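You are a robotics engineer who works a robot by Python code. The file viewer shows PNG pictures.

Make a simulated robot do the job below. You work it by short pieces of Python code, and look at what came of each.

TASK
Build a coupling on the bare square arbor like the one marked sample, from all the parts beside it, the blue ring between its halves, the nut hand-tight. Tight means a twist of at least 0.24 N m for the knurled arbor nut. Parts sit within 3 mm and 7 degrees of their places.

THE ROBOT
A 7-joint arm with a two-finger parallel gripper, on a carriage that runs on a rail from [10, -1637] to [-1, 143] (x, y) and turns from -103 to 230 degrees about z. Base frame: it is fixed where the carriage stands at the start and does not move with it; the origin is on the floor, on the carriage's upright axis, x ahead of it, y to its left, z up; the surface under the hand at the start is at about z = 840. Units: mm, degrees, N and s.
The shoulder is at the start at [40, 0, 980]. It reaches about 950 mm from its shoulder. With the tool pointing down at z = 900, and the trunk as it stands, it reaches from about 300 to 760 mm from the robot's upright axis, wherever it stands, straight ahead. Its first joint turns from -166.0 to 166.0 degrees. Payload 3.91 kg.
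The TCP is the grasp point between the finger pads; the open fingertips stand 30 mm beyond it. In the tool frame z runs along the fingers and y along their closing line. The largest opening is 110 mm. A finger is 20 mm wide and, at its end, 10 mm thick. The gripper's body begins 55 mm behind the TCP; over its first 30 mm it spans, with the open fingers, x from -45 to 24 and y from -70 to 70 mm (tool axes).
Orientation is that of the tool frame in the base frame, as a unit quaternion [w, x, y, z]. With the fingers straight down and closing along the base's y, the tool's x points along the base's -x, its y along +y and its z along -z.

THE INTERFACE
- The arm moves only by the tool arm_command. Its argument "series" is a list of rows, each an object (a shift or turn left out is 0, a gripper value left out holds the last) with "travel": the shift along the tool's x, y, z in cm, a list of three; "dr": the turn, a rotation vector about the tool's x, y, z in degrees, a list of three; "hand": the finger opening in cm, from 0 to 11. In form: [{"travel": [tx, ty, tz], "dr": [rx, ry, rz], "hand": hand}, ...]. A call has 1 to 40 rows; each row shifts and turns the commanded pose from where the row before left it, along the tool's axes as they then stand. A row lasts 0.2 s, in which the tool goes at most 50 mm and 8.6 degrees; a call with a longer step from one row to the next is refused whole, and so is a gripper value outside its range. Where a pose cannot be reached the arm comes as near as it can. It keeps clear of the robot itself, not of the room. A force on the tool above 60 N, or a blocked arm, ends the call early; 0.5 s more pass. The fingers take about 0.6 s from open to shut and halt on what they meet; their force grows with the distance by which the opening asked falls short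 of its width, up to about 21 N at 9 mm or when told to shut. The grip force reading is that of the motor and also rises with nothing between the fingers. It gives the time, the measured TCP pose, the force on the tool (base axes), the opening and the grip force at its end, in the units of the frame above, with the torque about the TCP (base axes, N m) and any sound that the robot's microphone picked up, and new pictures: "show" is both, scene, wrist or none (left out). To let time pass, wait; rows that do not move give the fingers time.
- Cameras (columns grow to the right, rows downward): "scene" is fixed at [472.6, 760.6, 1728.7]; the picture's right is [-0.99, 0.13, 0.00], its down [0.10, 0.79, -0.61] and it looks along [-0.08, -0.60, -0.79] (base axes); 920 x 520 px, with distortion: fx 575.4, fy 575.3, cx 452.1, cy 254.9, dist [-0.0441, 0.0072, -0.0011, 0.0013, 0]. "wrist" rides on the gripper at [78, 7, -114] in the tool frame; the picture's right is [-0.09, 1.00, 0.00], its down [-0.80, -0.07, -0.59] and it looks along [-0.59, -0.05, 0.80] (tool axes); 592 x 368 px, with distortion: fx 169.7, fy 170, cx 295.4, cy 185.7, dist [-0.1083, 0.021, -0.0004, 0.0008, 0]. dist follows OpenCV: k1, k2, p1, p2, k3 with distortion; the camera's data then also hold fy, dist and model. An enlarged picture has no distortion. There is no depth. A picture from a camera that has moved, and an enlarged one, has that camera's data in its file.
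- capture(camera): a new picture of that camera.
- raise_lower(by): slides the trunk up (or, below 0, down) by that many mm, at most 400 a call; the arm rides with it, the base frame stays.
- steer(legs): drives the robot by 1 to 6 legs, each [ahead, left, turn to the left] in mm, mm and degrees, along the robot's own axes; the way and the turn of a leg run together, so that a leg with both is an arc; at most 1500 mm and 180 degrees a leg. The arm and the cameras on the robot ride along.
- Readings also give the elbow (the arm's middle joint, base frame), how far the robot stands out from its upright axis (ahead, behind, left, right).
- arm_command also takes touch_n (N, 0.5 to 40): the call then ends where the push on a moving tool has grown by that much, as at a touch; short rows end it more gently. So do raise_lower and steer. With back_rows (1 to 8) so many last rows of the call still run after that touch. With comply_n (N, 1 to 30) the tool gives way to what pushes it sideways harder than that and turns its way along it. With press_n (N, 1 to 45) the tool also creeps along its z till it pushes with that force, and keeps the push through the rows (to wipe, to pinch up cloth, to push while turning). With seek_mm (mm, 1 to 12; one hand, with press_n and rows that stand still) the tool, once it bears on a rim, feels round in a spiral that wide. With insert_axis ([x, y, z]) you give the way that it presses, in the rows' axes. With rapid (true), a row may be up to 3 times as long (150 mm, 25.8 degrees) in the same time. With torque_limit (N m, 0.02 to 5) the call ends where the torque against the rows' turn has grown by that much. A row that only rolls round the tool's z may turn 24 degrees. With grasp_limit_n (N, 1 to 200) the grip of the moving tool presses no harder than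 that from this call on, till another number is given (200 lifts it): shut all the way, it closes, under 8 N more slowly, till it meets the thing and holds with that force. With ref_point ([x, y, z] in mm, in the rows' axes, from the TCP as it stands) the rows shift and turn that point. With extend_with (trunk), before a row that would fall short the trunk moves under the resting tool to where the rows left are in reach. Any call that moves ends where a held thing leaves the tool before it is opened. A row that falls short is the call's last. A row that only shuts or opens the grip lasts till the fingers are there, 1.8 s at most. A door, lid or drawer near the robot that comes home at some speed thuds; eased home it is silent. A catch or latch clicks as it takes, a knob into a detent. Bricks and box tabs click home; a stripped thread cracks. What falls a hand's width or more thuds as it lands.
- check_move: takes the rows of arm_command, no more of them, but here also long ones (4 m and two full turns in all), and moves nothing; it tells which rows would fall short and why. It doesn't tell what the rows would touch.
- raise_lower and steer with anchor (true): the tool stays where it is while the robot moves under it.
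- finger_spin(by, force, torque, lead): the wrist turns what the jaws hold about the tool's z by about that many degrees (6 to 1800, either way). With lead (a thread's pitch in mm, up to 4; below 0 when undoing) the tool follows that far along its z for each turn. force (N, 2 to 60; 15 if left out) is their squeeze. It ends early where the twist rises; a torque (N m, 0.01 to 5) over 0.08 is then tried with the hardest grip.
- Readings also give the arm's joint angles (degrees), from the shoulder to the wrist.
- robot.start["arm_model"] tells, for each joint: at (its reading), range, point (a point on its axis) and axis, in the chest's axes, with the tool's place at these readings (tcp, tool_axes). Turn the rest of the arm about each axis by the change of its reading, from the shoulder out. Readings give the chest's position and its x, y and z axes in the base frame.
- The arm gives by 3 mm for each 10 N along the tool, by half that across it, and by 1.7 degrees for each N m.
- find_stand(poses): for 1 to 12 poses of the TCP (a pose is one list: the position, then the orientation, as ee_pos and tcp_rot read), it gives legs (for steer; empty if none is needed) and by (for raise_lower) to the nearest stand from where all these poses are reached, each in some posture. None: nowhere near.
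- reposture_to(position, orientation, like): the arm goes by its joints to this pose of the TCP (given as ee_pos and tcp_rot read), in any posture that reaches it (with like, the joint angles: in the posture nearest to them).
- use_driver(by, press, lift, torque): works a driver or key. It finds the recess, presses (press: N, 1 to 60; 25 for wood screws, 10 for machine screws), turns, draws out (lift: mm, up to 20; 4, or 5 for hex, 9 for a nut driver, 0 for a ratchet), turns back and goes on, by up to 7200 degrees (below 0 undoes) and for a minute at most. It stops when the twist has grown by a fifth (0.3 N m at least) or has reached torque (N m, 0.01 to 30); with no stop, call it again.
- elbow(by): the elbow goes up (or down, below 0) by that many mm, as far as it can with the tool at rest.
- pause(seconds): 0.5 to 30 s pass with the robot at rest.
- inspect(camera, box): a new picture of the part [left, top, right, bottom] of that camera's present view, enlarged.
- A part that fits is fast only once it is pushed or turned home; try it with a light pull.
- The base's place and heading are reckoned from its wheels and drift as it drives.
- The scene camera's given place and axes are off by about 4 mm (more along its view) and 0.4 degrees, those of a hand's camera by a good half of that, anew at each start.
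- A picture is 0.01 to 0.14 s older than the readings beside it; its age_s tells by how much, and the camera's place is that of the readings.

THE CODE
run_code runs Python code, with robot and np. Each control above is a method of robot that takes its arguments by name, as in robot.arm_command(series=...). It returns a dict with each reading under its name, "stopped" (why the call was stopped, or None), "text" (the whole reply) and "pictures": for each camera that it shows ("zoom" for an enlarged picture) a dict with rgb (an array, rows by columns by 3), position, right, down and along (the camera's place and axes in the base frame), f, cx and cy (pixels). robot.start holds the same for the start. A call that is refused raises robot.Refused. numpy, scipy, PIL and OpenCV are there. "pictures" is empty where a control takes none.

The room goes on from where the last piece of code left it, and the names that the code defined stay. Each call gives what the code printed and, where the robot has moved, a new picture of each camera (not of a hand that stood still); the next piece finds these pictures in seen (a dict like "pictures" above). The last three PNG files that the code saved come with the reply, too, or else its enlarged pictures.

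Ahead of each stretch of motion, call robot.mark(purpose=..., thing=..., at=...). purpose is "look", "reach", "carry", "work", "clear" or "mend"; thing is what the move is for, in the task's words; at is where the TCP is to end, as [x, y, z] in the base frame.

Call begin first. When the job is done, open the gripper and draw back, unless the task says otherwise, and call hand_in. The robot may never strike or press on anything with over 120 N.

Request:
begin()

```text
The code runs in /workdir/runs/start0.
clock: 0.0
ee_pos: [413.6, 35.1, 1221.8]
tcp_rot: [0.0, 0.0, 1.0, 0.0]
contact_force: [-1.0, 0.0, -0.7]
moment: [-0.01, 0.02, 0.03]
opening: 110.0
gripper_force: 0.0
joint angles: [-5.3, -2.7, 0.2, 88.3, 0.0, 94.5, 5.4]
elbow: [60.3, 0.5, 1363.0]
trunk travel left (down, up): [-425.0, 165.0]
robot x, y, heading: [-2.0, 0.4, 0.1]
stands out: [459.0, 209.0, 354.0, 1847.0]
chest position: [0.8, 0.3, 979.5]
chest axes: [[1.0, 0.0, 0.0], [0.0, 1.0, 0.0], [0.0, 0.0, 1.0]]
at 0 s; pictures: scene, wrist
```

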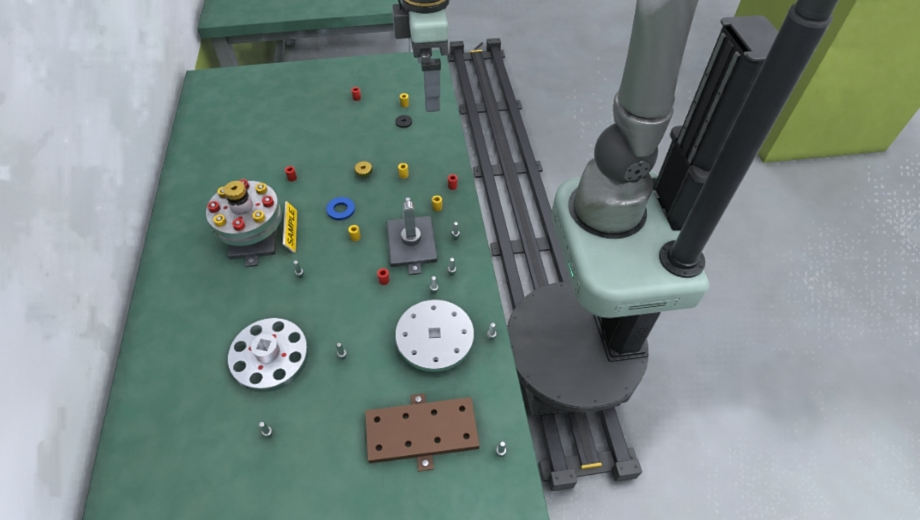

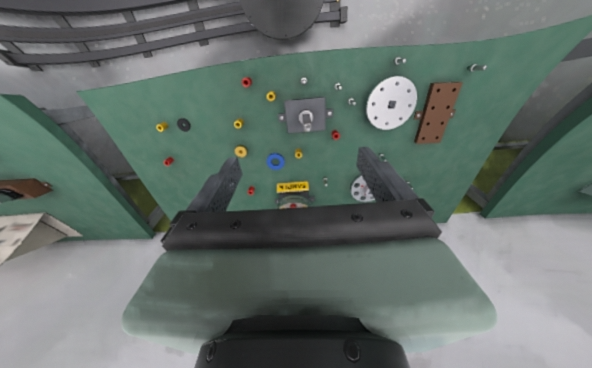

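```python
print(robot.start.keys())
for k,v in robot.start.items():
    if k not in('pictures',): print(k, v)
from PIL import Image
def save(p,name):
    Image.fromarray(p['rgb']).save(name)
z1=robot.inspect(camera='scene',box=[190,160,320,280])
z2=robot.inspect(camera='scene',box=[320,140,480,300])
z3=robot.inspect(camera='scene',box=[215,300,365,400])
for z in (z1,z2,z3):
    p=z['pictures']['zoom']; print({k:(v if k!='rgb' else v.shape) for k,v in p.items()})
```

```text
dict_keys(['stopped', 'text', 'clock', 'ee_pos', 'tcp_rot', 'contact_force', 'moment', 'opening', 'gripper_force', 'joint angles', 'elbow', 'trunk travel left (down, up)', 'robot x, y, heading', 'stands out', 'chest position', 'chest axes', 'pictures', 'arm_model'])
stopped None
text clock: 0.0
ee_pos: [413.6, 35.1, 1221.8]
tcp_rot: [0.0, 0.0, 1.0, 0.0]
contact_force: [-1.0, 0.0, -0.7]
moment: [-0.01, 0.02, 0.03]
opening: 110.0
gripper_force: 0.0
joint angles: [-5.3, -2.7, 0.2, 88.3, 0.0, 94.5, 5.4]
elbow: [60.3, 0.5, 1363.0]
trunk travel left (down, up): [-425.0, 165.0]
robot x, y, heading: [-2.0, 0.4, 0.1]
stands out: [459.0, 209.0, 354.0, 1847.0]
chest position: [0.8, 0.3, 979.5]
chest axes: [[1.0, 0.0, 0.0], [0.0, 1.0, 0.0], [0.0, 0.0, 1.0]]
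clock 0.0
ee_pos [413.6, 35.1, 1221.8]
tcp_rot [0.0, 0.0, 1.0, 0.0]
contact_force [-1.0, 0.0, -0.7]
moment [-0.01, 0.02, 0.03]
opening 110.0
gripper_force 0.0
joint angles [-5.3, -2.7, 0.2, 88.3, 0.0, 94.5, 5.4]
elbow [60.3, 0.5, 1363.0]
trunk travel left (down, up) [-425.0, 165.0]
robot x, y, heading [-2.0, 0.4, 0.1]
stands out [459.0, 209.0, 354.0, 1847.0]
chest position [0.8, 0.3, 979.5]
chest axes [[1.0, 0.0, 0.0], [0.0, 1.0, 0.0], [0.0, 0.0, 1.0]]
arm_model {'at': [-5.25, -2.75, 0.16, 88.25, 0.0, 94.49, 5.42], 'range': [[-164.0, 164.0], [-84.0, 118.0], [-147.0, 147.0], [2.0, 147.0], [-164.0, 164.0], [-115.0, 115.0], [-172.0, 172.0]], 'point': [[40.0, 0.0, -160.0], [40.0, 0.0, 0.0], [34.6, -0.5, 113.9], [59.5, 1.9, 381.4], [170.8, 12.5, 428.1], [413.8, 35.5, 447.3], [413.8, 35.5, 377.3]], 'axis': [[0.0, 0.0, -1.0], [-0.0915, 0.9958, 0.0], [-0.0477, -0.0044, 0.9989], [-0.0943, 0.9955, -0.0001], [0.9925, 0.094, 0.0783], [-0.0943, 0.9955, -0.0001], [0.0001, -0.0001, -1.0]], 'slides': [False, False, False, False, False, False, False], 'tcp': [413.8, 35.5, 242.3], 'tool_axes': [[-1.0, 0.0001, -0.0001], [0.0001, 1.0, -0.0001], [0.0001, -0.0001, -1.0]]}
{'position': array([ 472.6,  760.6, 1728.7]), 'right': array([-0.9919,  0.1272,  0.    ]), 'down': array([ 0.1011,  0.7885, -0.6067]), 'along': array([-0.0772, -0.6018, -0.7949]), 'f': 2455.7, 'cx': 1308.8, 'cy': 408.7, 'age_s': 0.085, 'rgb': (518, 920, 3)}
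{'position': array([ 472.6,  760.6, 1728.7]), 'right': array([-0.9919,  0.1272,  0.    ]), 'down': array([ 0.1011,  0.7885, -0.6067]), 'along': array([-0.0772, -0.6018, -0.7949]), 'f': 1853.9, 'cx': 628.9, 'cy': 371.5, 'age_s': 0.085, 'rgb': (518, 920, 3)}
{'position': array([ 472.6,  760.6, 1728.7]), 'right': array([-0.9919,  0.1272,  0.    ]), 'down': array([ 0.1011,  0.7885, -0.6067]), 'along': array([-0.0772, -0.6018, -0.7949]), 'f': 2925.3, 'cx': 1292.1, 'cy': -229.9, 'age_s': 0.085, 'rgb': (518, 920, 3)}
at 0 s; pictures: 002_zoom.png, 003_zoom.png, 004_zoom.png
```

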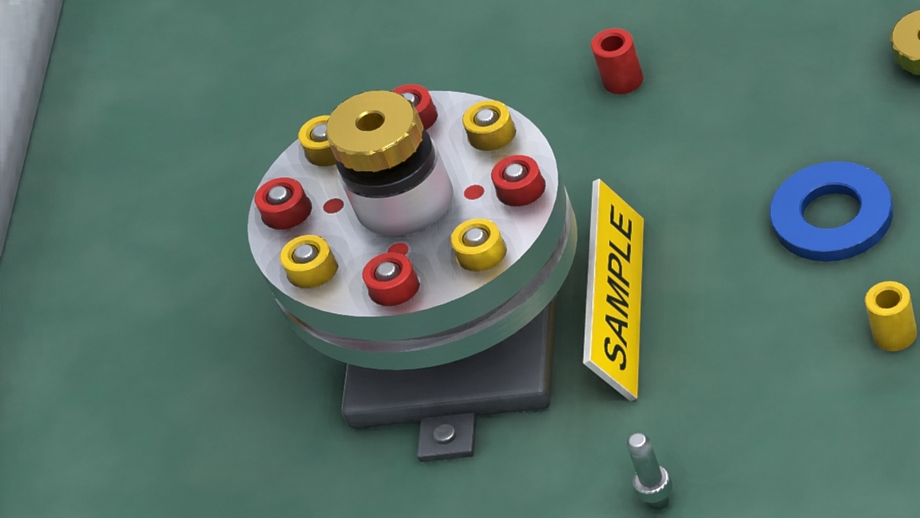

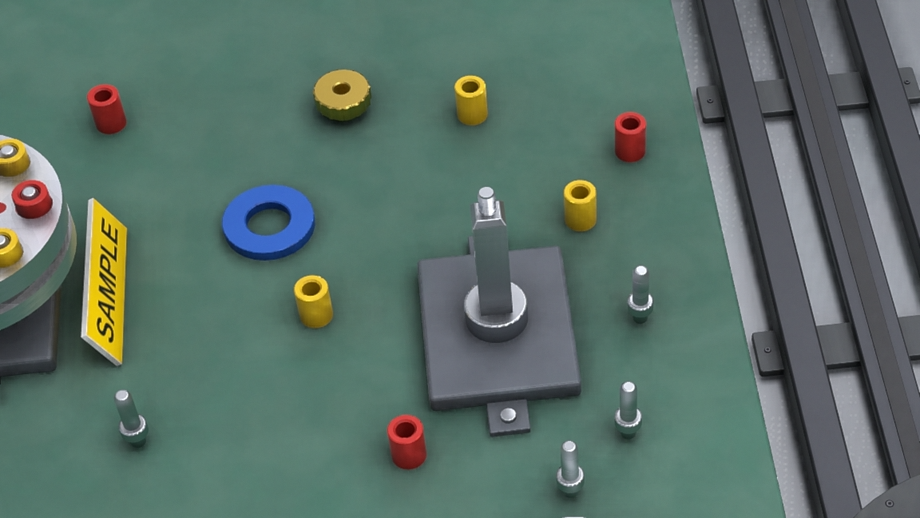

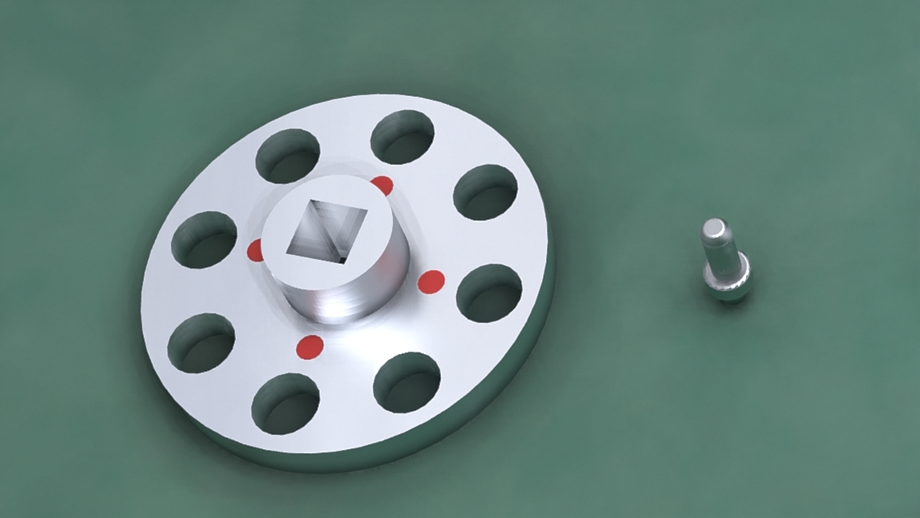

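```python
z1=robot.inspect(camera='scene',box=[380,280,520,380])
z2=robot.inspect(camera='scene',box=[350,380,520,480])
z3=robot.inspect(camera='scene',box=[330,75,440,140])
```

```text
at 0 s; pictures: 005_zoom.png, 006_zoom.png, 007_zoom.png
```

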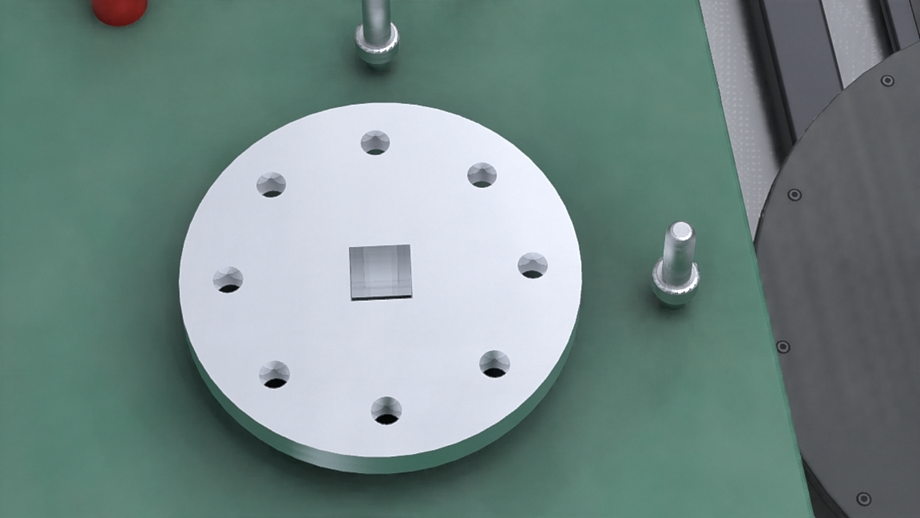

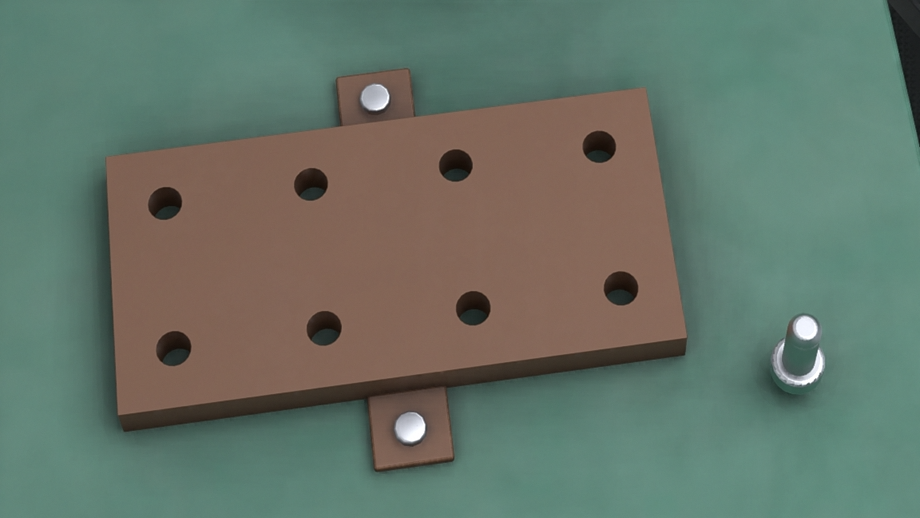

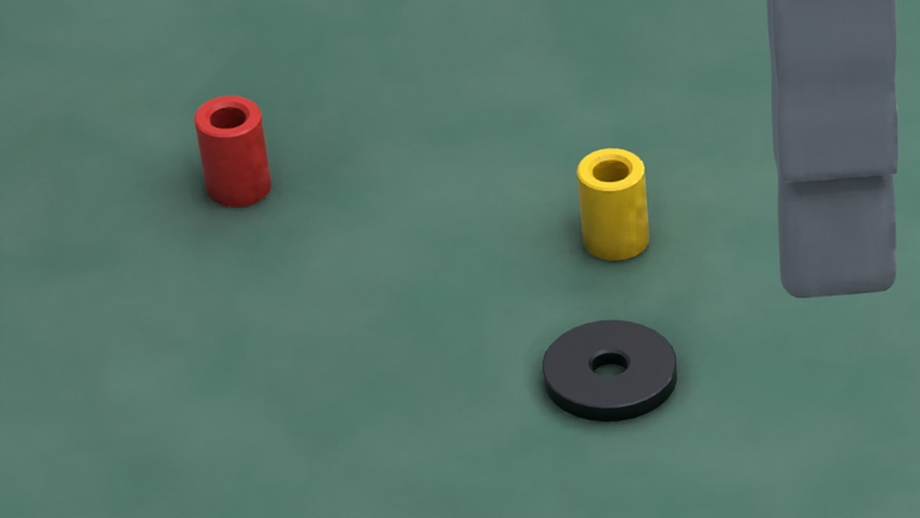

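```python
z1=robot.inspect(camera='scene',box=[195,170,295,270])
z2=robot.inspect(camera='wrist',box=[130,60,330,200])
z3=robot.inspect(camera='wrist',box=[280,40,500,200])
```

```text
at 0 s; pictures: 008_zoom.png, 009_zoom.png, 010_zoom.png
```

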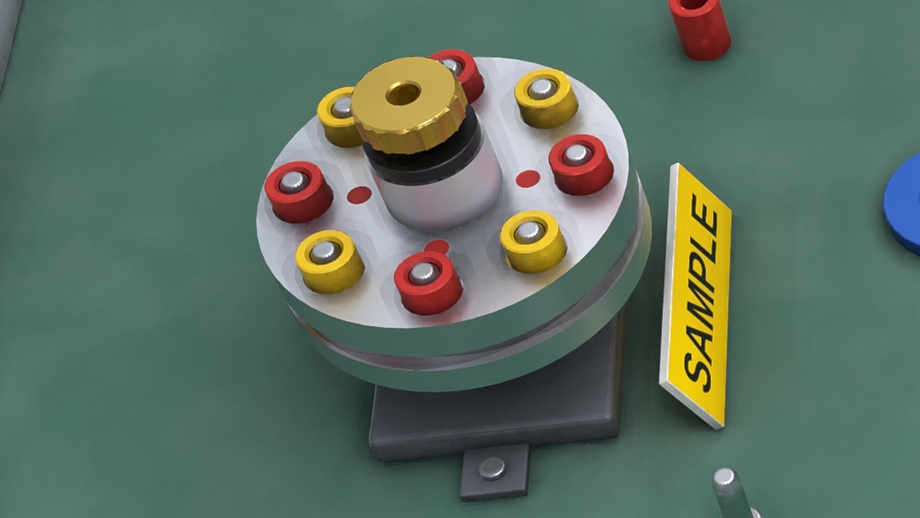

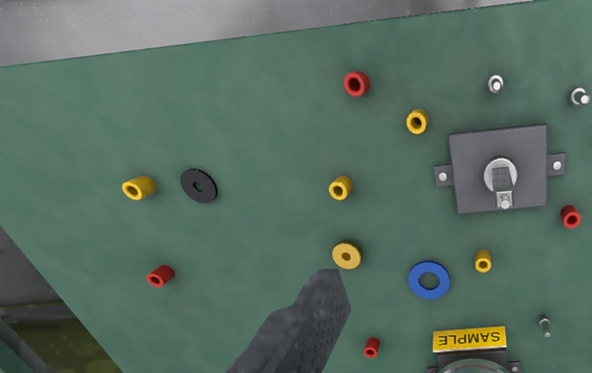

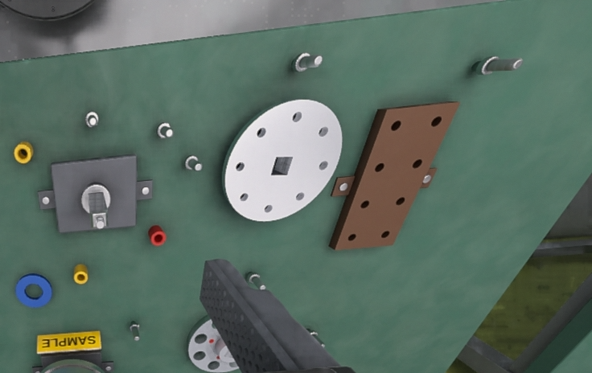

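```python
z1=robot.inspect(camera='scene',box=[410,215,480,300])
z2=robot.inspect(camera='scene',box=[380,190,450,280])
z3=robot.inspect(camera='scene',box=[460,425,540,470])
for z in (z1,z2,z3):
    p=z['pictures']['zoom']; print({k:(v if k!='rgb' else v.shape) for k,v in p.items()})
p=robot.start['pictures']['wrist'];print({k:(v if k!='rgb' else v.shape) for k,v in p.items()})
p=robot.start['pictures']['scene'];print({k:(v if k!='rgb' else v.shape) for k,v in p.items()})
```

```text
{'position': array([ 472.6,  760.6, 1728.7]), 'right': array([-0.9919,  0.1272,  0.    ]), 'down': array([ 0.1011,  0.7885, -0.6067]), 'along': array([-0.0772, -0.6018, -0.7949]), 'f': 3496.9, 'cx': 503.2, 'cy': 242.8, 'age_s': 0.085, 'rgb': (518, 920, 3)}
{'position': array([ 472.6,  760.6, 1728.7]), 'right': array([-0.9919,  0.1272,  0.    ]), 'down': array([ 0.1011,  0.7885, -0.6067]), 'along': array([-0.0772, -0.6018, -0.7949]), 'f': 3303.9, 'cx': 673.1, 'cy': 373.1, 'age_s': 0.085, 'rgb': (518, 920, 3)}
{'position': array([ 472.6,  760.6, 1728.7]), 'right': array([-0.9919,  0.1272,  0.    ]), 'down': array([ 0.1011,  0.7885, -0.6067]), 'along': array([-0.0772, -0.6018, -0.7949]), 'f': 6490.4, 'cx': -83.2, 'cy': -1928.9, 'age_s': 0.085, 'rgb': (518, 920, 3)}
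{'position': array([ 336.5,   43.2, 1335.9]), 'right': array([ 0.09  ,  0.9959, -0.0013]), 'down': array([ 0.801 , -0.0716,  0.5943]), 'along': array([ 0.5918, -0.0545, -0.8043]), 'f': 169.7, 'cx': 295.4, 'cy': 185.7, 'fy': 170.0, 'dist': array([-0.1083,  0.021 , -0.0004,  0.0008,  0.    ]), 'model': 'radial', 'age_s': 0.033, 'rgb': (368, 592, 3)}
{'position': array([ 472.6,  760.6, 1728.7]), 'right': array([-0.9919,  0.1272,  0.    ]), 'down': array([ 0.1011,  0.7885, -0.6067]), 'along': array([-0.0772, -0.6018, -0.7949]), 'f': 575.4, 'cx': 452.1, 'cy': 254.9, 'fy': 575.3, 'dist': array([-0.0441,  0.0072, -0.0011,  0.0013,  0.    ]), 'model': 'radial', 'age_s': 0.085, 'rgb': (520, 920, 3)}
at 0 s; pictures: 011_zoom.png, 012_zoom.png, 013_zoom.png
```

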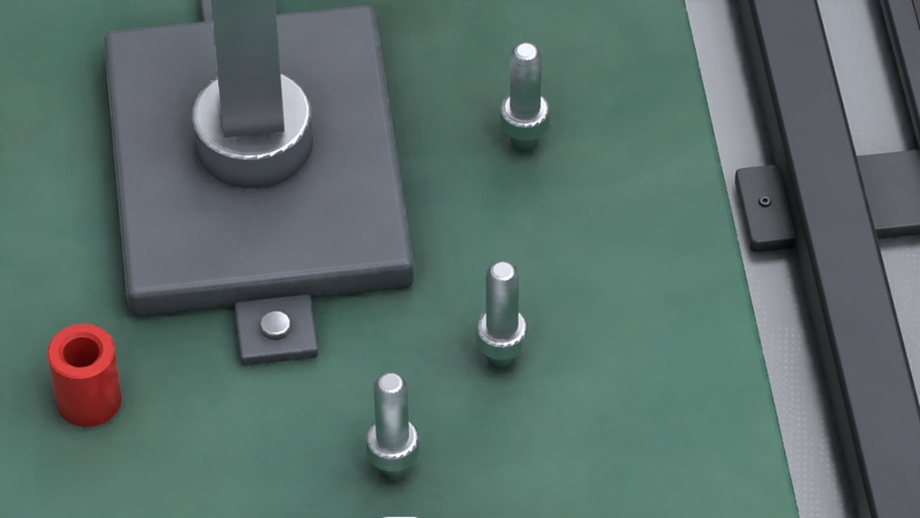

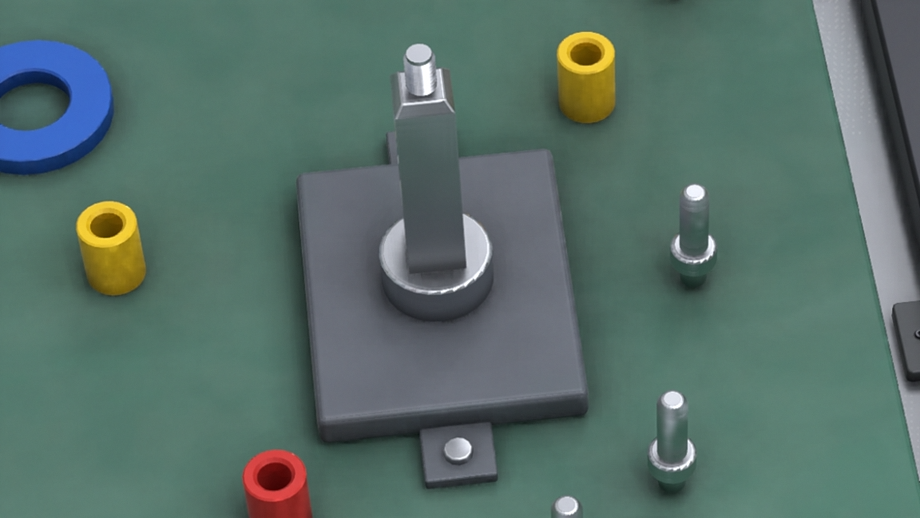

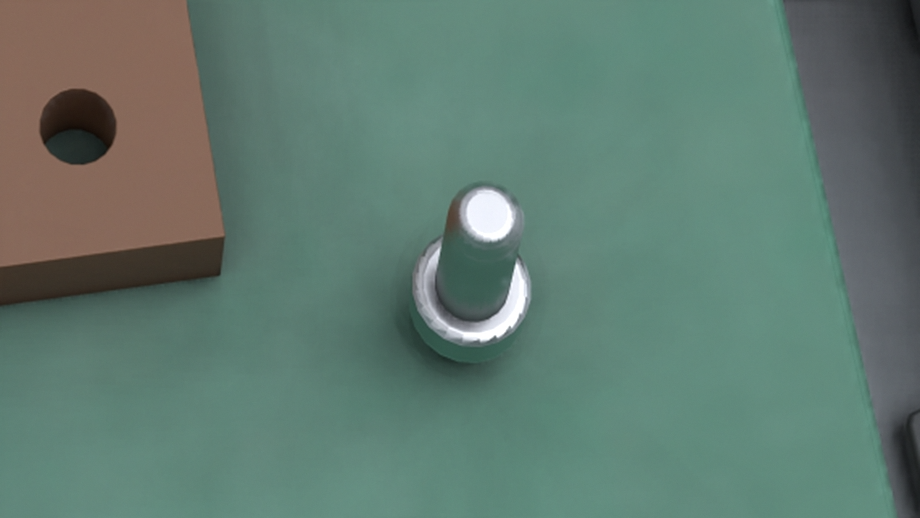

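```python
import cv2, pickle
from PIL import Image, ImageDraw
from scipy.spatial.transform import Rotation as Rot
from scipy.optimize import least_squares
np.set_printoptions(precision=2,suppress=True,linewidth=160)
def ray(p,u,v):
    if 'dist' in p and p['dist'] is not None and np.any(p['dist']):
        K=np.array([[p['f'],0,p['cx']],[0,p.get('fy',p['f']),p['cy']],[0,0,1]])
        x,y=cv2.undistortPointsIter(np.array([[[u,v]]],float),K,np.array(p['dist'],float),None,None,(3,100,1e-9))[0,0]
    else:
        x=(u-p['cx'])/p['f'];y=(v-p['cy'])/p['f']
    d=np.array(p['along'])+x*np.array(p['right'])+y*np.array(p['down'])
    return np.array(p['position'],float),d/np.linalg.norm(d)
def onz(p,u,v,z):
    o,d=ray(p,u,v);return o+d*(z-o[2])/d[2]
def proj(p,X):
    X=np.atleast_2d(X).astype(float)-p['position']
    x=X@p['right'];y=X@p['down'];z=X@p['along'];x=x/z;y=y/z
    if 'dist' in p and p['dist'] is not None and np.any(p['dist']):
        k1,k2,p1,p2,k3=p['dist'];r2=x*x+y*y;s=1+k1*r2+k2*r2*r2+k3*r2**3
        x,y=x*s+2*p1*x*y+p2*(r2+2*x*x),y*s+p1*(r2+2*y*y)+2*p2*x*y
    return np.stack([x*p['f']+p['cx'],y*p.get('fy',p['f'])+p['cy']],-1)
def tri(obs):
    A=np.zeros((3,3));b=np.zeros(3);L=[]
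    for p,u,v in obs:
        o,d=ray(p,u,v);M=np.eye(3)-np.outer(d,d);A+=M;b+=M@o;L.append((o,M))
    X=np.linalg.solve(A,b)
    return X,[round(float(np.linalg.norm(M@(X-o))),2) for o,M in L]
def zoom(cam,box): return robot.inspect(camera=cam,box=[float(b) for b in box])['pictures']['zoom']
S0=robot.start['pictures']['scene'];W0=robot.start['pictures']['wrist']
sL=zoom('scene',[380,280,520,380])
wL=zoom('wrist',[345,70,435,135])
wA=zoom('wrist',[260,85,350,145])
for p in (sL,wL,wA): print({k:(v if k!='rgb' else v.shape) for k,v in p.items()})
```

```text
{'position': array([ 472.6,  760.6, 1728.7]), 'right': array([-0.99,  0.13,  0.  ]), 'down': array([ 0.1 ,  0.79, -0.61]), 'along': array([-0.08, -0.6 , -0.79]), 'f': 2962.8, 'cx': 470.9, 'cy': -129.5, 'age_s': 0.085, 'rgb': (518, 920, 3)}
{'position': array([ 336.5,   43.2, 1335.9]), 'right': array([ 0.09,  1.  , -0.  ]), 'down': array([ 0.8 , -0.07,  0.59]), 'along': array([ 0.59, -0.05, -0.8 ]), 'f': 810.7, 'cx': -198.9, 'cy': 619.4, 'age_s': 0.033, 'rgb': (373, 592, 3)}
{'position': array([ 336.5,   43.2, 1335.9]), 'right': array([ 0.09,  1.  , -0.  ]), 'down': array([ 0.8 , -0.07,  0.59]), 'along': array([ 0.59, -0.05, -0.8 ]), 'f': 979.7, 'cx': 237.7, 'cy': 609.4, 'age_s': 0.033, 'rgb': (373, 592, 3)}
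at 0 s; pictures: 014_zoom.png, 015_zoom.png, 016_zoom.png
```

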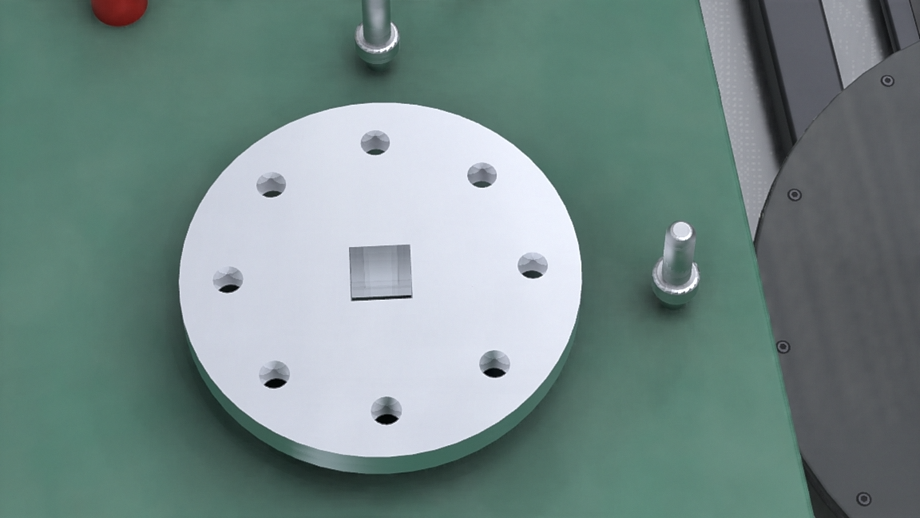

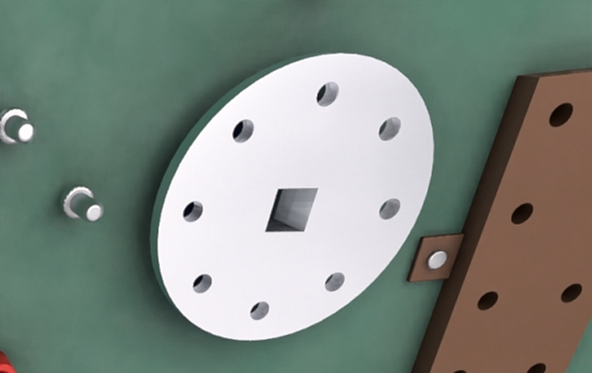

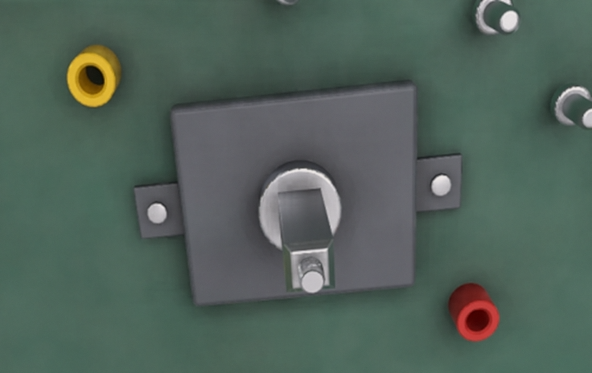

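```python
pairs=[((375,142),(193,211)),((482,175),(243,131)),((533,265),(328,94)),((494,364),(390,128)),((386,410),(390,209)),((274,374),(335,281)),((228,279),(259,310)),((271,184),(202,283))]
H=[]
for a,b in pairs:
    X,e=tri([(sL,*a),(wL,*b)]);print(X,e);H.append(X)
H=np.array(H);c=H.mean(0);print(c,np.linalg.norm(H-c,axis=1))
print('pin',tri([(sL,681,231),(zoom('wrist',[370,45,430,80]),0,0)]))
for uv in [(179,281),(582,272),(380,102),(383,457),(349,247),(411,244),(412,298),(352,301)]:
    X=onz(sL,*uv,c[2]);print(X,X-c,np.linalg.norm(X-c))
sA=zoom('scene',[380,190,450,280])
print('arbor top',tri([(sA,419,54),(wA,312,281)]))
print('screw',tri([(sA,457,449),(wA,441,184)]))
print('red top',tri([(sA,274,475),(wA,478,319)]))
print('yel top',tri([(sA,586,51),(wA,91,80)]))
print('pin top',tri([(sA,673,400),(wA,509,20)]))
print('plate corners',tri([(sA,586,398),(wA,414,85)]),tri([(sA,549,151),(wA,173,108)]),tri([(sA,298,176),(wA,196,304)]),tri([(sA,321,424),(wA,414,285)]))
```

```text
[434.17 231.85 884.61] [2.98, 2.98]
[400.55 248.93 884.64] [2.67, 2.67]
[388.68 284.93 884.9 ] [2.52, 2.52]
[405.73 318.72 884.31] [2.76, 2.76]
[441.78 330.59 884.44] [2.58, 2.58]
[475.33 313.56 884.  ] [2.94, 2.94]
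[487.16 277.33 883.6 ] [2.95, 2.95]
[470.13 243.6  884.05] [3.03, 3.03]
[437.94 281.19 884.32] [49.48 49.38 49.41 49.46 49.55 49.46 49.37 49.49]
pin (array([308.26, 228.18, 797.49]), [19.21, 19.21])
[505.77 275.39 884.32] [67.83 -5.8   0.  ] 68.07914596557038
[375.66 288.72 884.32] [-62.28   7.53   0.  ] 62.73080334470427
[433.64 215.17 884.32] [ -4.31 -66.02  -0.  ] 66.16121824887966
[446.98 345.8  884.32] [ 9.04 64.62  0.  ] 65.24645140442277
[449.8  269.82 884.32] [ 11.86 -11.37   0.  ] 16.43126774049152
[429.57 271.28 884.32] [-8.37 -9.91  0.  ] 12.969985916453268
[431.56 291.2  884.32] [-6.38 10.01  0.  ] 11.875932846114106
[450.89 289.83 884.32] [12.95  8.64  0.  ] 15.567091514860712
arbor top (array([458.64,  58.38, 974.79]), [3.36, 3.36])
screw (array([458.34, 124.75, 857.89]), [3.71, 3.71])
red top (array([516.98, 141.18, 875.88]), [3.86, 3.86])
yel top (array([398.96, -24.64, 880.01]), [3.61, 3.61])
pin top (array([390.33, 142.41, 897.17]), [2.99, 2.99])
plate corners (array([415.2 , 111.46, 861.31]), [2.97, 2.97]) (array([415.25,   6.53, 864.65]), [4.05, 4.05]) (array([502.42,   6.04, 862.63]), [4.15, 4.15]) (array([501.93, 112.5 , 862.35]), [3.31, 3.31])
at 0 s; pictures: 017_zoom.png, 018_zoom.png
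```

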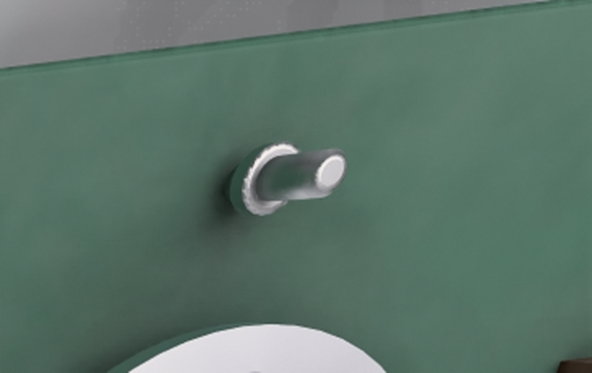

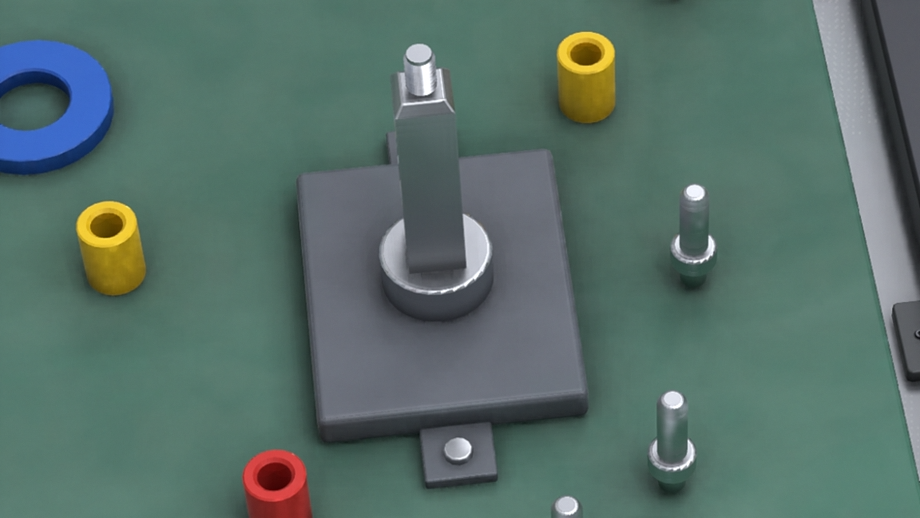

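```python
for uv in [(450,62),(470,160),(490,255),(510,350),(548,518)]:
    print(uv,onz(S0,*uv,845))
sS=zoom('scene',[195,170,295,270])
wS=zoom('wrist',[255,165,335,215])
sG=zoom('scene',[370,0,500,120])
```

```text
(450, 62) [ 311.86 -537.48  845.  ]
(470, 160) [ 313.95 -165.37  845.  ]
(490, 255) [314.19 101.13 845.  ]
(510, 350) [314.3  308.21 845.  ]
(548, 518) [310.54 583.43 845.  ]
at 0 s; pictures: 019_zoom.png, 020_zoom.png, 021_zoom.png
```

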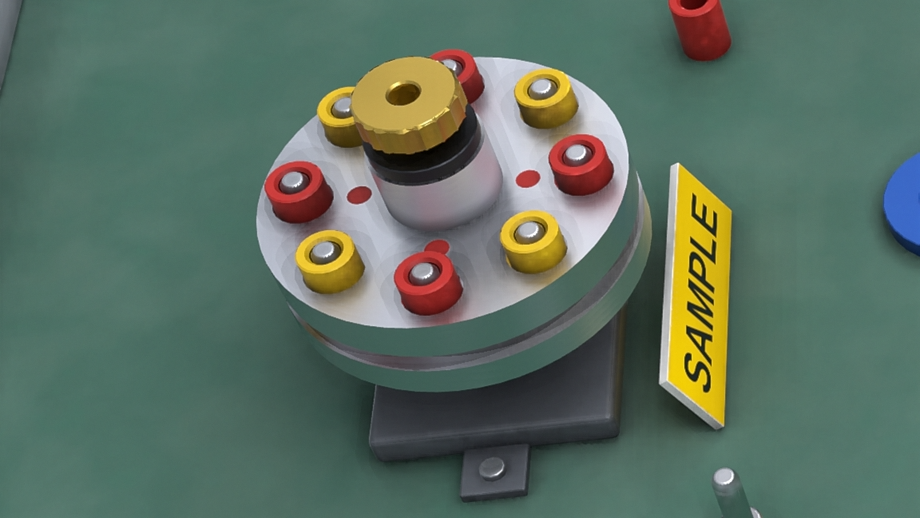

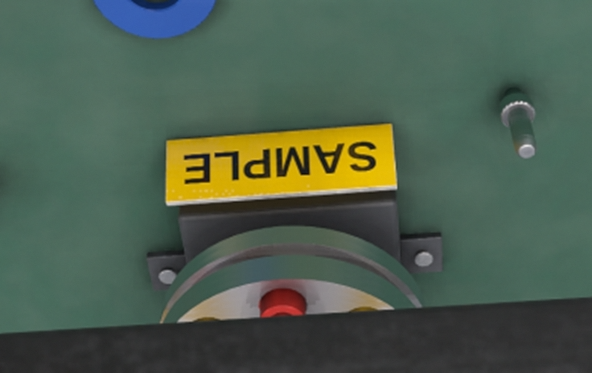

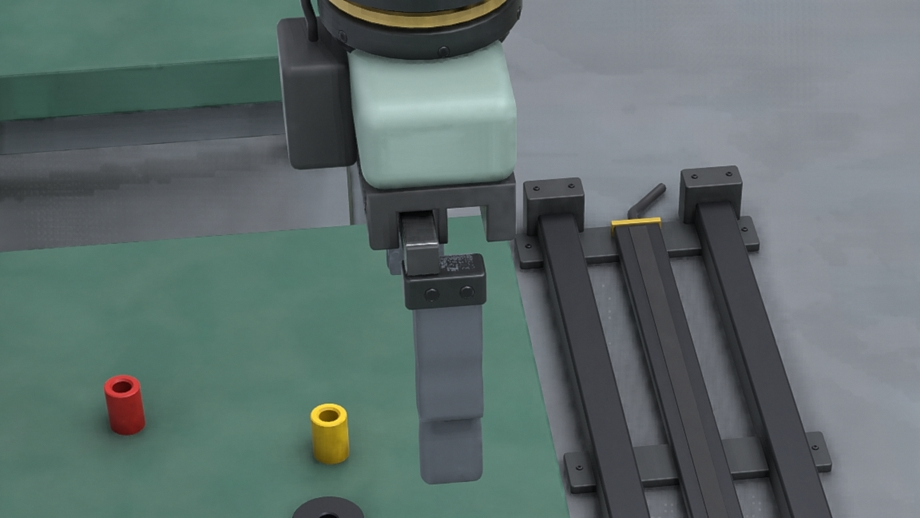

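```python
CUR={'scene':S0,'wrist':W0}
def zoom_at(cam,X,k=6,full=None):
    p=full or CUR[cam];h,w=p['rgb'].shape[:2]
    u,v=proj(p,X)[0];bw,bh=w/k/2,h/k/2
    u=min(max(u,bw),w-bw);v=min(max(v,bh),h-bh)
    return zoom(cam,[u-bw,v-bh,u+bw,v+bh])
def crop(p,X,half=70,scale=1):
    u,v=proj(p,X)[0];u0,v0=int(round(u-half)),int(round(v-half))
    im=Image.fromarray(p['rgb']).crop((u0,v0,u0+2*half,v0+2*half))
    if scale!=1: im=im.resize((2*half*scale,)*2,Image.BICUBIC)
    return im,(u0,v0)
def montage(ims,cols,name,labels=None):
    w=max(i.size[0] for i in ims);h=max(i.size[1] for i in ims);rows=(len(ims)+cols-1)//cols
    M=Image.new('RGB',(w*cols,h*rows))
    d=ImageDraw.Draw(M)
    for i,im in enumerate(ims):
        M.paste(im,((i%cols)*w,(i//cols)*h))
        if labels: d.text(((i%cols)*w+3,(i//cols)*h+3),str(labels[i]),fill=(255,255,0))
    M.save(name)
px={'p1':(492,326),'p2':(455,223),'p3':(452,259),'p4':(433,277),'p5':(296,262),'p6':(339,344),'p7':(261,424),'p8':(503,445),
    'r1':(383,272),'r2':(452,177),'r3':(290,168),'r4':(356,89),'y1':(354,228),'y2':(437,198),'y3':(403,166),'y4':(404,95),
    'ring':(340,207),'wash':(403,120),'nut':(363,166)}
hz={'p':892,'r':873,'y':873}
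P={}
for k,uv in px.items():
    z={'ring':851,'wash':850,'nut':865}.get(k) or hz[k[0]]
    P[k]=onz(S0,*uv,z);print(k,P[k])
ZS={};ZW={}
for k in P:
    ZS[k]=zoom_at('scene',P[k]);ZW[k]=zoom_at('wrist',P[k])
ks=list(P)
montage([crop(ZS[k],P[k],90)[0] for k in ks],7,'ms.png',ks)
montage([crop(ZW[k],P[k],90)[0] for k in ks],7,'mw.png',ks)
```

```text
p1 [344.19 284.13 892.  ]
p2 [376.1   51.82 892.  ]
p3 [392.71 136.44 892.  ]
p4 [431.31 171.87 892.  ]
p5 [675.21 107.25 892.  ]
p6 [598.94 286.11 892.  ]
p7 [717.89 408.65 892.  ]
p8 [362.05 484.9  892.  ]
r1 [520.04 135.77 873.  ]
r2 [363.71 -90.19 873.  ]
r3 [ 701.97 -161.51  873.  ]
r4 [ 555.66 -416.13  873.  ]
y1 [570.29  23.31 873.  ]
y2 [401.4  -34.85 873.  ]
y3 [ 462.77 -136.1   873.  ]
y4 [ 442.4 -377.5  873. ]
ring [600.09 -55.91 851.  ]
wash [ 451.01 -314.29  850.  ]
nut [ 547.93 -155.64  865.  ]
at 0 s; pictures: ms.png, mw.png
```

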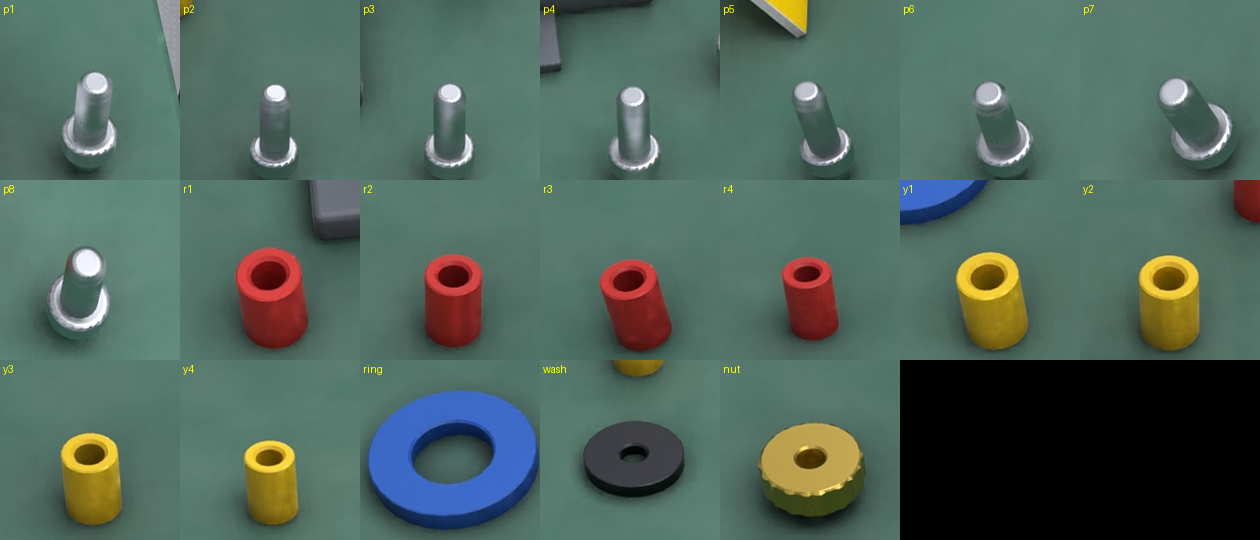

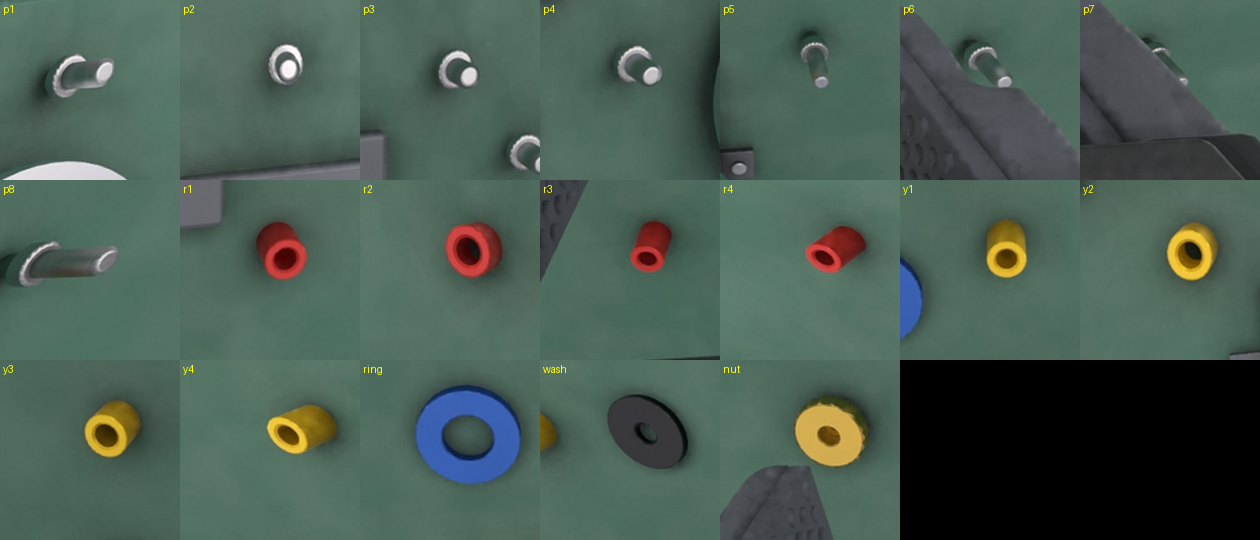

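```python
def Rq(q): return Rot.from_quat([q[1],q[2],q[3],q[0]]).as_matrix()
T0=np.array(robot.start['ee_pos']);R0=Rq(robot.start['tcp_rot'])
for t in [(10,65,30),(-10,65,30),(10,55,30),(10,-55,30),(-10,-55,30),(10,-65,30),(10,55,-55),(10,70,-55)]:
    print(t,proj(sG,T0+R0@t))
sF=zoom_at('scene',T0+[0,0,0],k=6)
wF1=zoom_at('wrist',T0+R0@[0,55,10],k=4);wF2=zoom_at('wrist',T0+R0@[0,-55,10],k=4)
for p,s,n in((wF1,1,'a'),(wF2,-1,'b'),(sF,1,'c')):
    im=Image.fromarray(p['rgb']).copy();d=ImageDraw.Draw(im)
    for sg in ((s,) if n!='c' else (1,-1)):
      for t in [(10,55,30),(-10,55,30),(10,65,30),(-10,65,30),(10,55,0),(-10,55,0),(10,55,-30),(-10,55,-30)]:
        u,v=proj(p,T0+R0@(np.array(t)*[1,sg,1]))[0];d.ellipse([u-2,v-2,u+2,v+2],fill=(255,0,0))
    im.save(n+'.png')
```

```text
(10, 65, 30) [[488.06 496.29]]
(-10, 65, 30) [[429.47 501.15]]
(10, 55, 30) [[484.67 477.53]]
(10, -55, 30) [[450.4  287.71]]
(-10, -55, 30) [[396.44 291.81]]
(10, -65, 30) [[447.53 271.82]]
(10, 55, -55) [[480.34 259.61]]
(10, 70, -55) [[485.84 287.77]]
at 0 s; pictures: a.png, b.png, c.png
```

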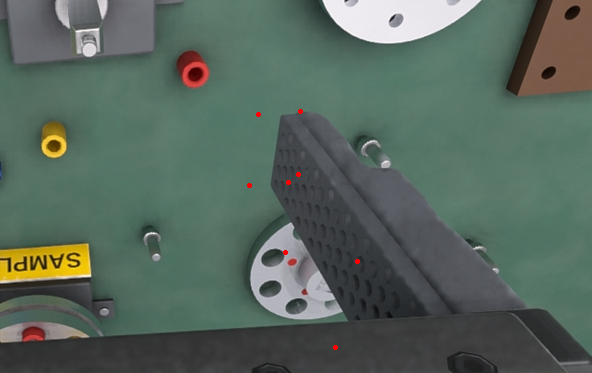

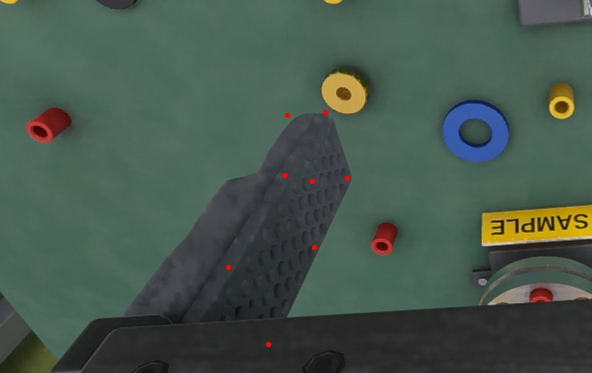

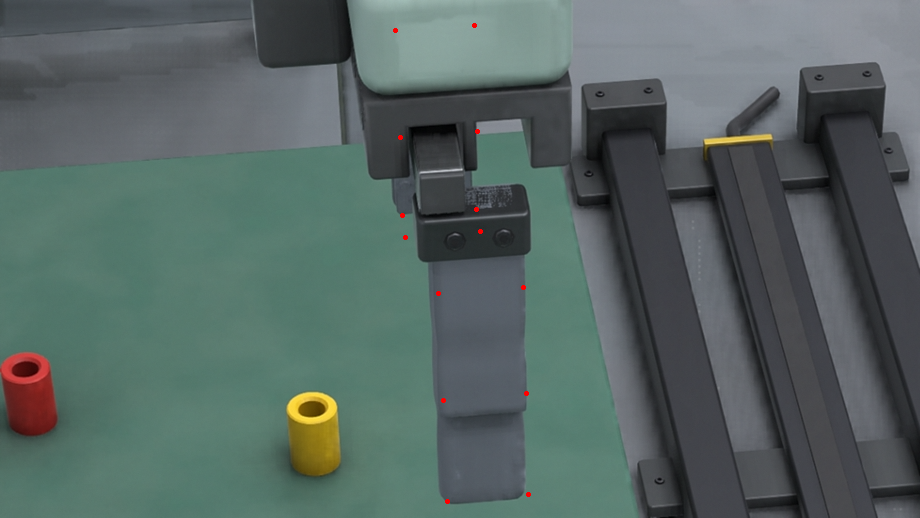

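```python
ms={'p1':(95,83),'p2':(275,92),'p3':(450,92),'p4':(632,96),'p5':(806,91),'p6':(989,93),'p7':(1174,91),'p8':(87,263),'r1':(269,274),'r2':(453,274),'r3':(629,279),'r4':(807,272),'y1':(987,276),'y2':(1169,275),'y3':(89,453),'y4':(269,456),'ring':(454,453),'wash':(633,453),'nut':(810,457)}
mw={'p1':(104,72),'p2':(288,69),'p3':(469,76),'p4':(652,75),'p5':(821,82),'p6':(1005,81),'p8':(105,261),'r1':(285,258),'r2':(470,250),'r3':(647,258),'r4':(824,257),'y1':(1006,259),'y2':(1190,252),'y3':(106,435),'y4':(288,434),'ring':(468,437),'wash':(646,432),'nut':(828,435)}
def lite(p): return {k:v for k,v in p.items() if k!='rgb'}
OBS=[]  # cam, pic, id, u, v, sigma
def add(cam,p,i,u,v,s=1.2): OBS.append((cam,lite(p),i,float(u),float(v),s))
for k in ks:
    u0,v0=crop(ZS[k],P[k],90)[1];add('scene',ZS[k],k,u0+ms[k][0]%180,v0+ms[k][1]%180)
    if k in mw:
        u0,v0=crop(ZW[k],P[k],90)[1];add('wrist',ZW[k],k,u0+mw[k][0]%180,v0+mw[k][1]%180)
X0={k:P[k].copy() for k in P}
for i,(a,b) in enumerate(pairs):
    add('scene',sL,f'h{i}',*a);add('wrist',wL,f'h{i}',*b);X0[f'h{i}']=H[i].copy()
add('scene',sA,'arb',419,54);add('wrist',wA,'arb',312,281);X0['arb']=np.array([458,58,970.])
add('scene',sA,'scrA',457,449);add('wrist',wA,'scrA',441,184);X0['scrA']=np.array([458,124,850.])
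def grp(i):
    if i[0]=='p' and i[1].isdigit(): return 'pin'
    if i[0] in 'ry' and i[1].isdigit(): return 'bush'
    if i[0]=='h' and i[1].isdigit(): return 'h'
    if i[0]=='H' and i[1].isdigit(): return 'H'
    return None
def corr(p,c):
    M=np.stack([p['right'],p['down'],p['along']],1).astype(float)
    U,_,Vt=np.linalg.svd(M);M=U@Vt
    M2=M@Rot.from_rotvec(np.radians(c[3:])).as_matrix()
    q=dict(p);q['position']=np.array(p['position'])+M@c[:3];q['right'],q['down'],q['along']=M2.T
    return q
FO=[] # finger obs: cam,pic,T,R,opening,sign,x,u,v
FO+= [('wrist',lite(wF1),T0,R0,110,1,10,283,115),('wrist',lite(wF1),T0,R0,110,1,-10,271,186),('wrist',lite(wF2),T0,R0,110,-1,10,329,114),('wrist',lite(wF2),T0,R0,110,-1,-10,351,180)]
SO=[(lite(sF),T0+R0@[0,65,29],483,501,8.)]
CAL={'scene':np.zeros(6),'wrist':np.zeros(6)}
def BA(verbose=True,use_f=True):
    ids=sorted({o[2] for o in OBS});gs=sorted({grp(i) for i in ids if grp(i)})
    x0=np.concatenate([CAL['scene'],CAL['wrist'],[1,29.5,9.5],[np.mean([X0[i][2] for i in ids if grp(i)==g]) for g in gs]]+[X0[i] for i in ids])
    n0=15+len(gs);ix={i:n0+3*j for j,i in enumerate(ids)}
    def f(x,split=False):
        c={'scene':x[:6],'wrist':x[6:12]};r=[];cache={}
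        for cam,p,i,u,v,s in OBS:
            key=(cam,tuple(p['position']),tuple(p['along']),tuple(p['right']))
            if key not in cache:
                q=corr(p,c[cam]);cache[key]={k:q[k] for k in('position','right','down','along')}
            q=dict(p);q.update(cache[key])
            r.append((proj(q,x[ix[i]:ix[i]+3])[0]-(u,v))/s)
        if split: return r
        if use_f:
          for cam,p,T,R,op,sg,xx,u,v in FO:
            r.append((proj(corr(p,c[cam]),T+R@[np.sign(xx)*x[14],sg*(op/2+x[12]),x[13]])[0]-(u,v))/3)
        for p,X,u,v,s in SO: r.append((proj(corr(p,c['scene']),X)[0]-(u,v))/s)
        r.append(x[:6]/[4,4,6,.4,.4,.4]);r.append(x[6:12]/[2.5,2.5,3,.25,.25,.25]);r.append((x[12:15]-[1,29.5,9.5])/[1.5,.7,.7])
        r.append([(x[ix[i]+2]-x[15+gs.index(grp(i))])/.1 for i in ids if grp(i)])
        r.append([(x[ix[i]+2]-X0[i][2])/100 for i in ids])
        return np.concatenate(r)
    s=least_squares(f,x0,loss='soft_l1',f_scale=2.);x=s.x
    CAL['scene']=x[:6];CAL['wrist']=x[6:12]
    for i in ids: X0[i]=x[ix[i]:ix[i]+3].copy()
    sd=np.sqrt(np.diag(np.linalg.inv(s.jac.T@s.jac)))
    if verbose:
        print('scene',x[:6],sd[:6]);print('wrist',x[6:12],sd[6:12]);print('fing',x[12:15],dict(zip(gs,x[15:n0])))
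        rr=f(x,True);print('rms',np.sqrt(np.mean(np.square(rr))),'big',[(o[0],o[2],np.round(r,1).tolist()) for o,r in zip(OBS,rr) if np.abs(r).max()>2.5])
    return {i:sd[ix[i]:ix[i]+3] for i in ids}
sd=BA()
for i in X0: print(i,X0[i],sd[i])
```

```text
scene [-1.07  0.91 -0.2  -0.24  0.29  0.07] [2.48 2.49 5.29 0.11 0.13 0.16]
wrist [-2.98 -0.29  2.24 -0.03 -0.05 -0.11] [0.56 0.67 1.8  0.13 0.14 0.14]
fing [ 1.49 29.41  9.73] {'bush': np.float64(867.4202500140537), 'h': np.float64(875.2201993760141), 'pin': np.float64(887.3094366964829)}
rms 0.27712709410048175 big []
p1 [338.98 285.66 887.3 ] [1.32 1.66 2.78]
p2 [370.56  56.42 887.3 ] [1.15 0.82 2.78]
p3 [389.18 140.97 887.31] [1.16 0.97 2.78]
p4 [427.17 177.63 887.32] [1.22 1.12 2.78]
p5 [672.77 110.37 887.31] [2.21 1.25 2.78]
p6 [596.27 290.22 887.32] [1.9  1.79 2.78]
p7 [714.9  411.74 887.31] [2.66 2.56 2.78]
p8 [359.85 486.99 887.31] [1.65 2.82 2.78]
r1 [516.95 139.92 867.42] [1.47 1.02 2.95]
r2 [358.22 -84.11 867.43] [1.29 1.24 2.95]
r3 [ 697.48 -153.83  867.42] [2.46 1.85 2.95]
r4 [ 550.78 -409.7   867.42] [2.19 3.2  2.95]
y1 [567.39  28.41 867.41] [1.7  0.98 2.95]
y2 [397.07 -29.12 867.43] [1.24 0.99 2.95]
y3 [ 458.49 -131.28  867.42] [1.44 1.47 2.95]
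y4 [ 437.19 -369.33  867.42] [1.85 2.93 2.95]
ring [594.13 -48.6  848.12] [1.88 1.32 3.18]
wash [ 444.21 -306.06  845.99] [1.74 3.1  3.67]
nut [ 543.33 -149.07  858.98] [1.76 1.77 3.2 ]
h0 [433.48 231.56 875.22] [1.29 1.39 2.83]
h1 [399.5  248.94 875.22] [1.27 1.47 2.83]
h2 [387.51 285.31 875.22] [1.31 1.66 2.83]
h3 [404.87 319.47 875.22] [1.36 1.85 2.84]
h4 [441.23 331.22 875.23] [1.42 1.92 2.84]
h5 [475.16 313.96 875.22] [1.47 1.84 2.84]
h6 [486.99 277.44 875.21] [1.46 1.65 2.84]
h7 [469.78 243.38 875.22] [1.38 1.46 2.84]
arb [458.04  56.13 966.44] [1.2  0.69 2.43]
scrA [457.81 123.1  847.76] [1.3  0.98 3.08]
at 0 s; pictures: none, as the robot has not moved
```

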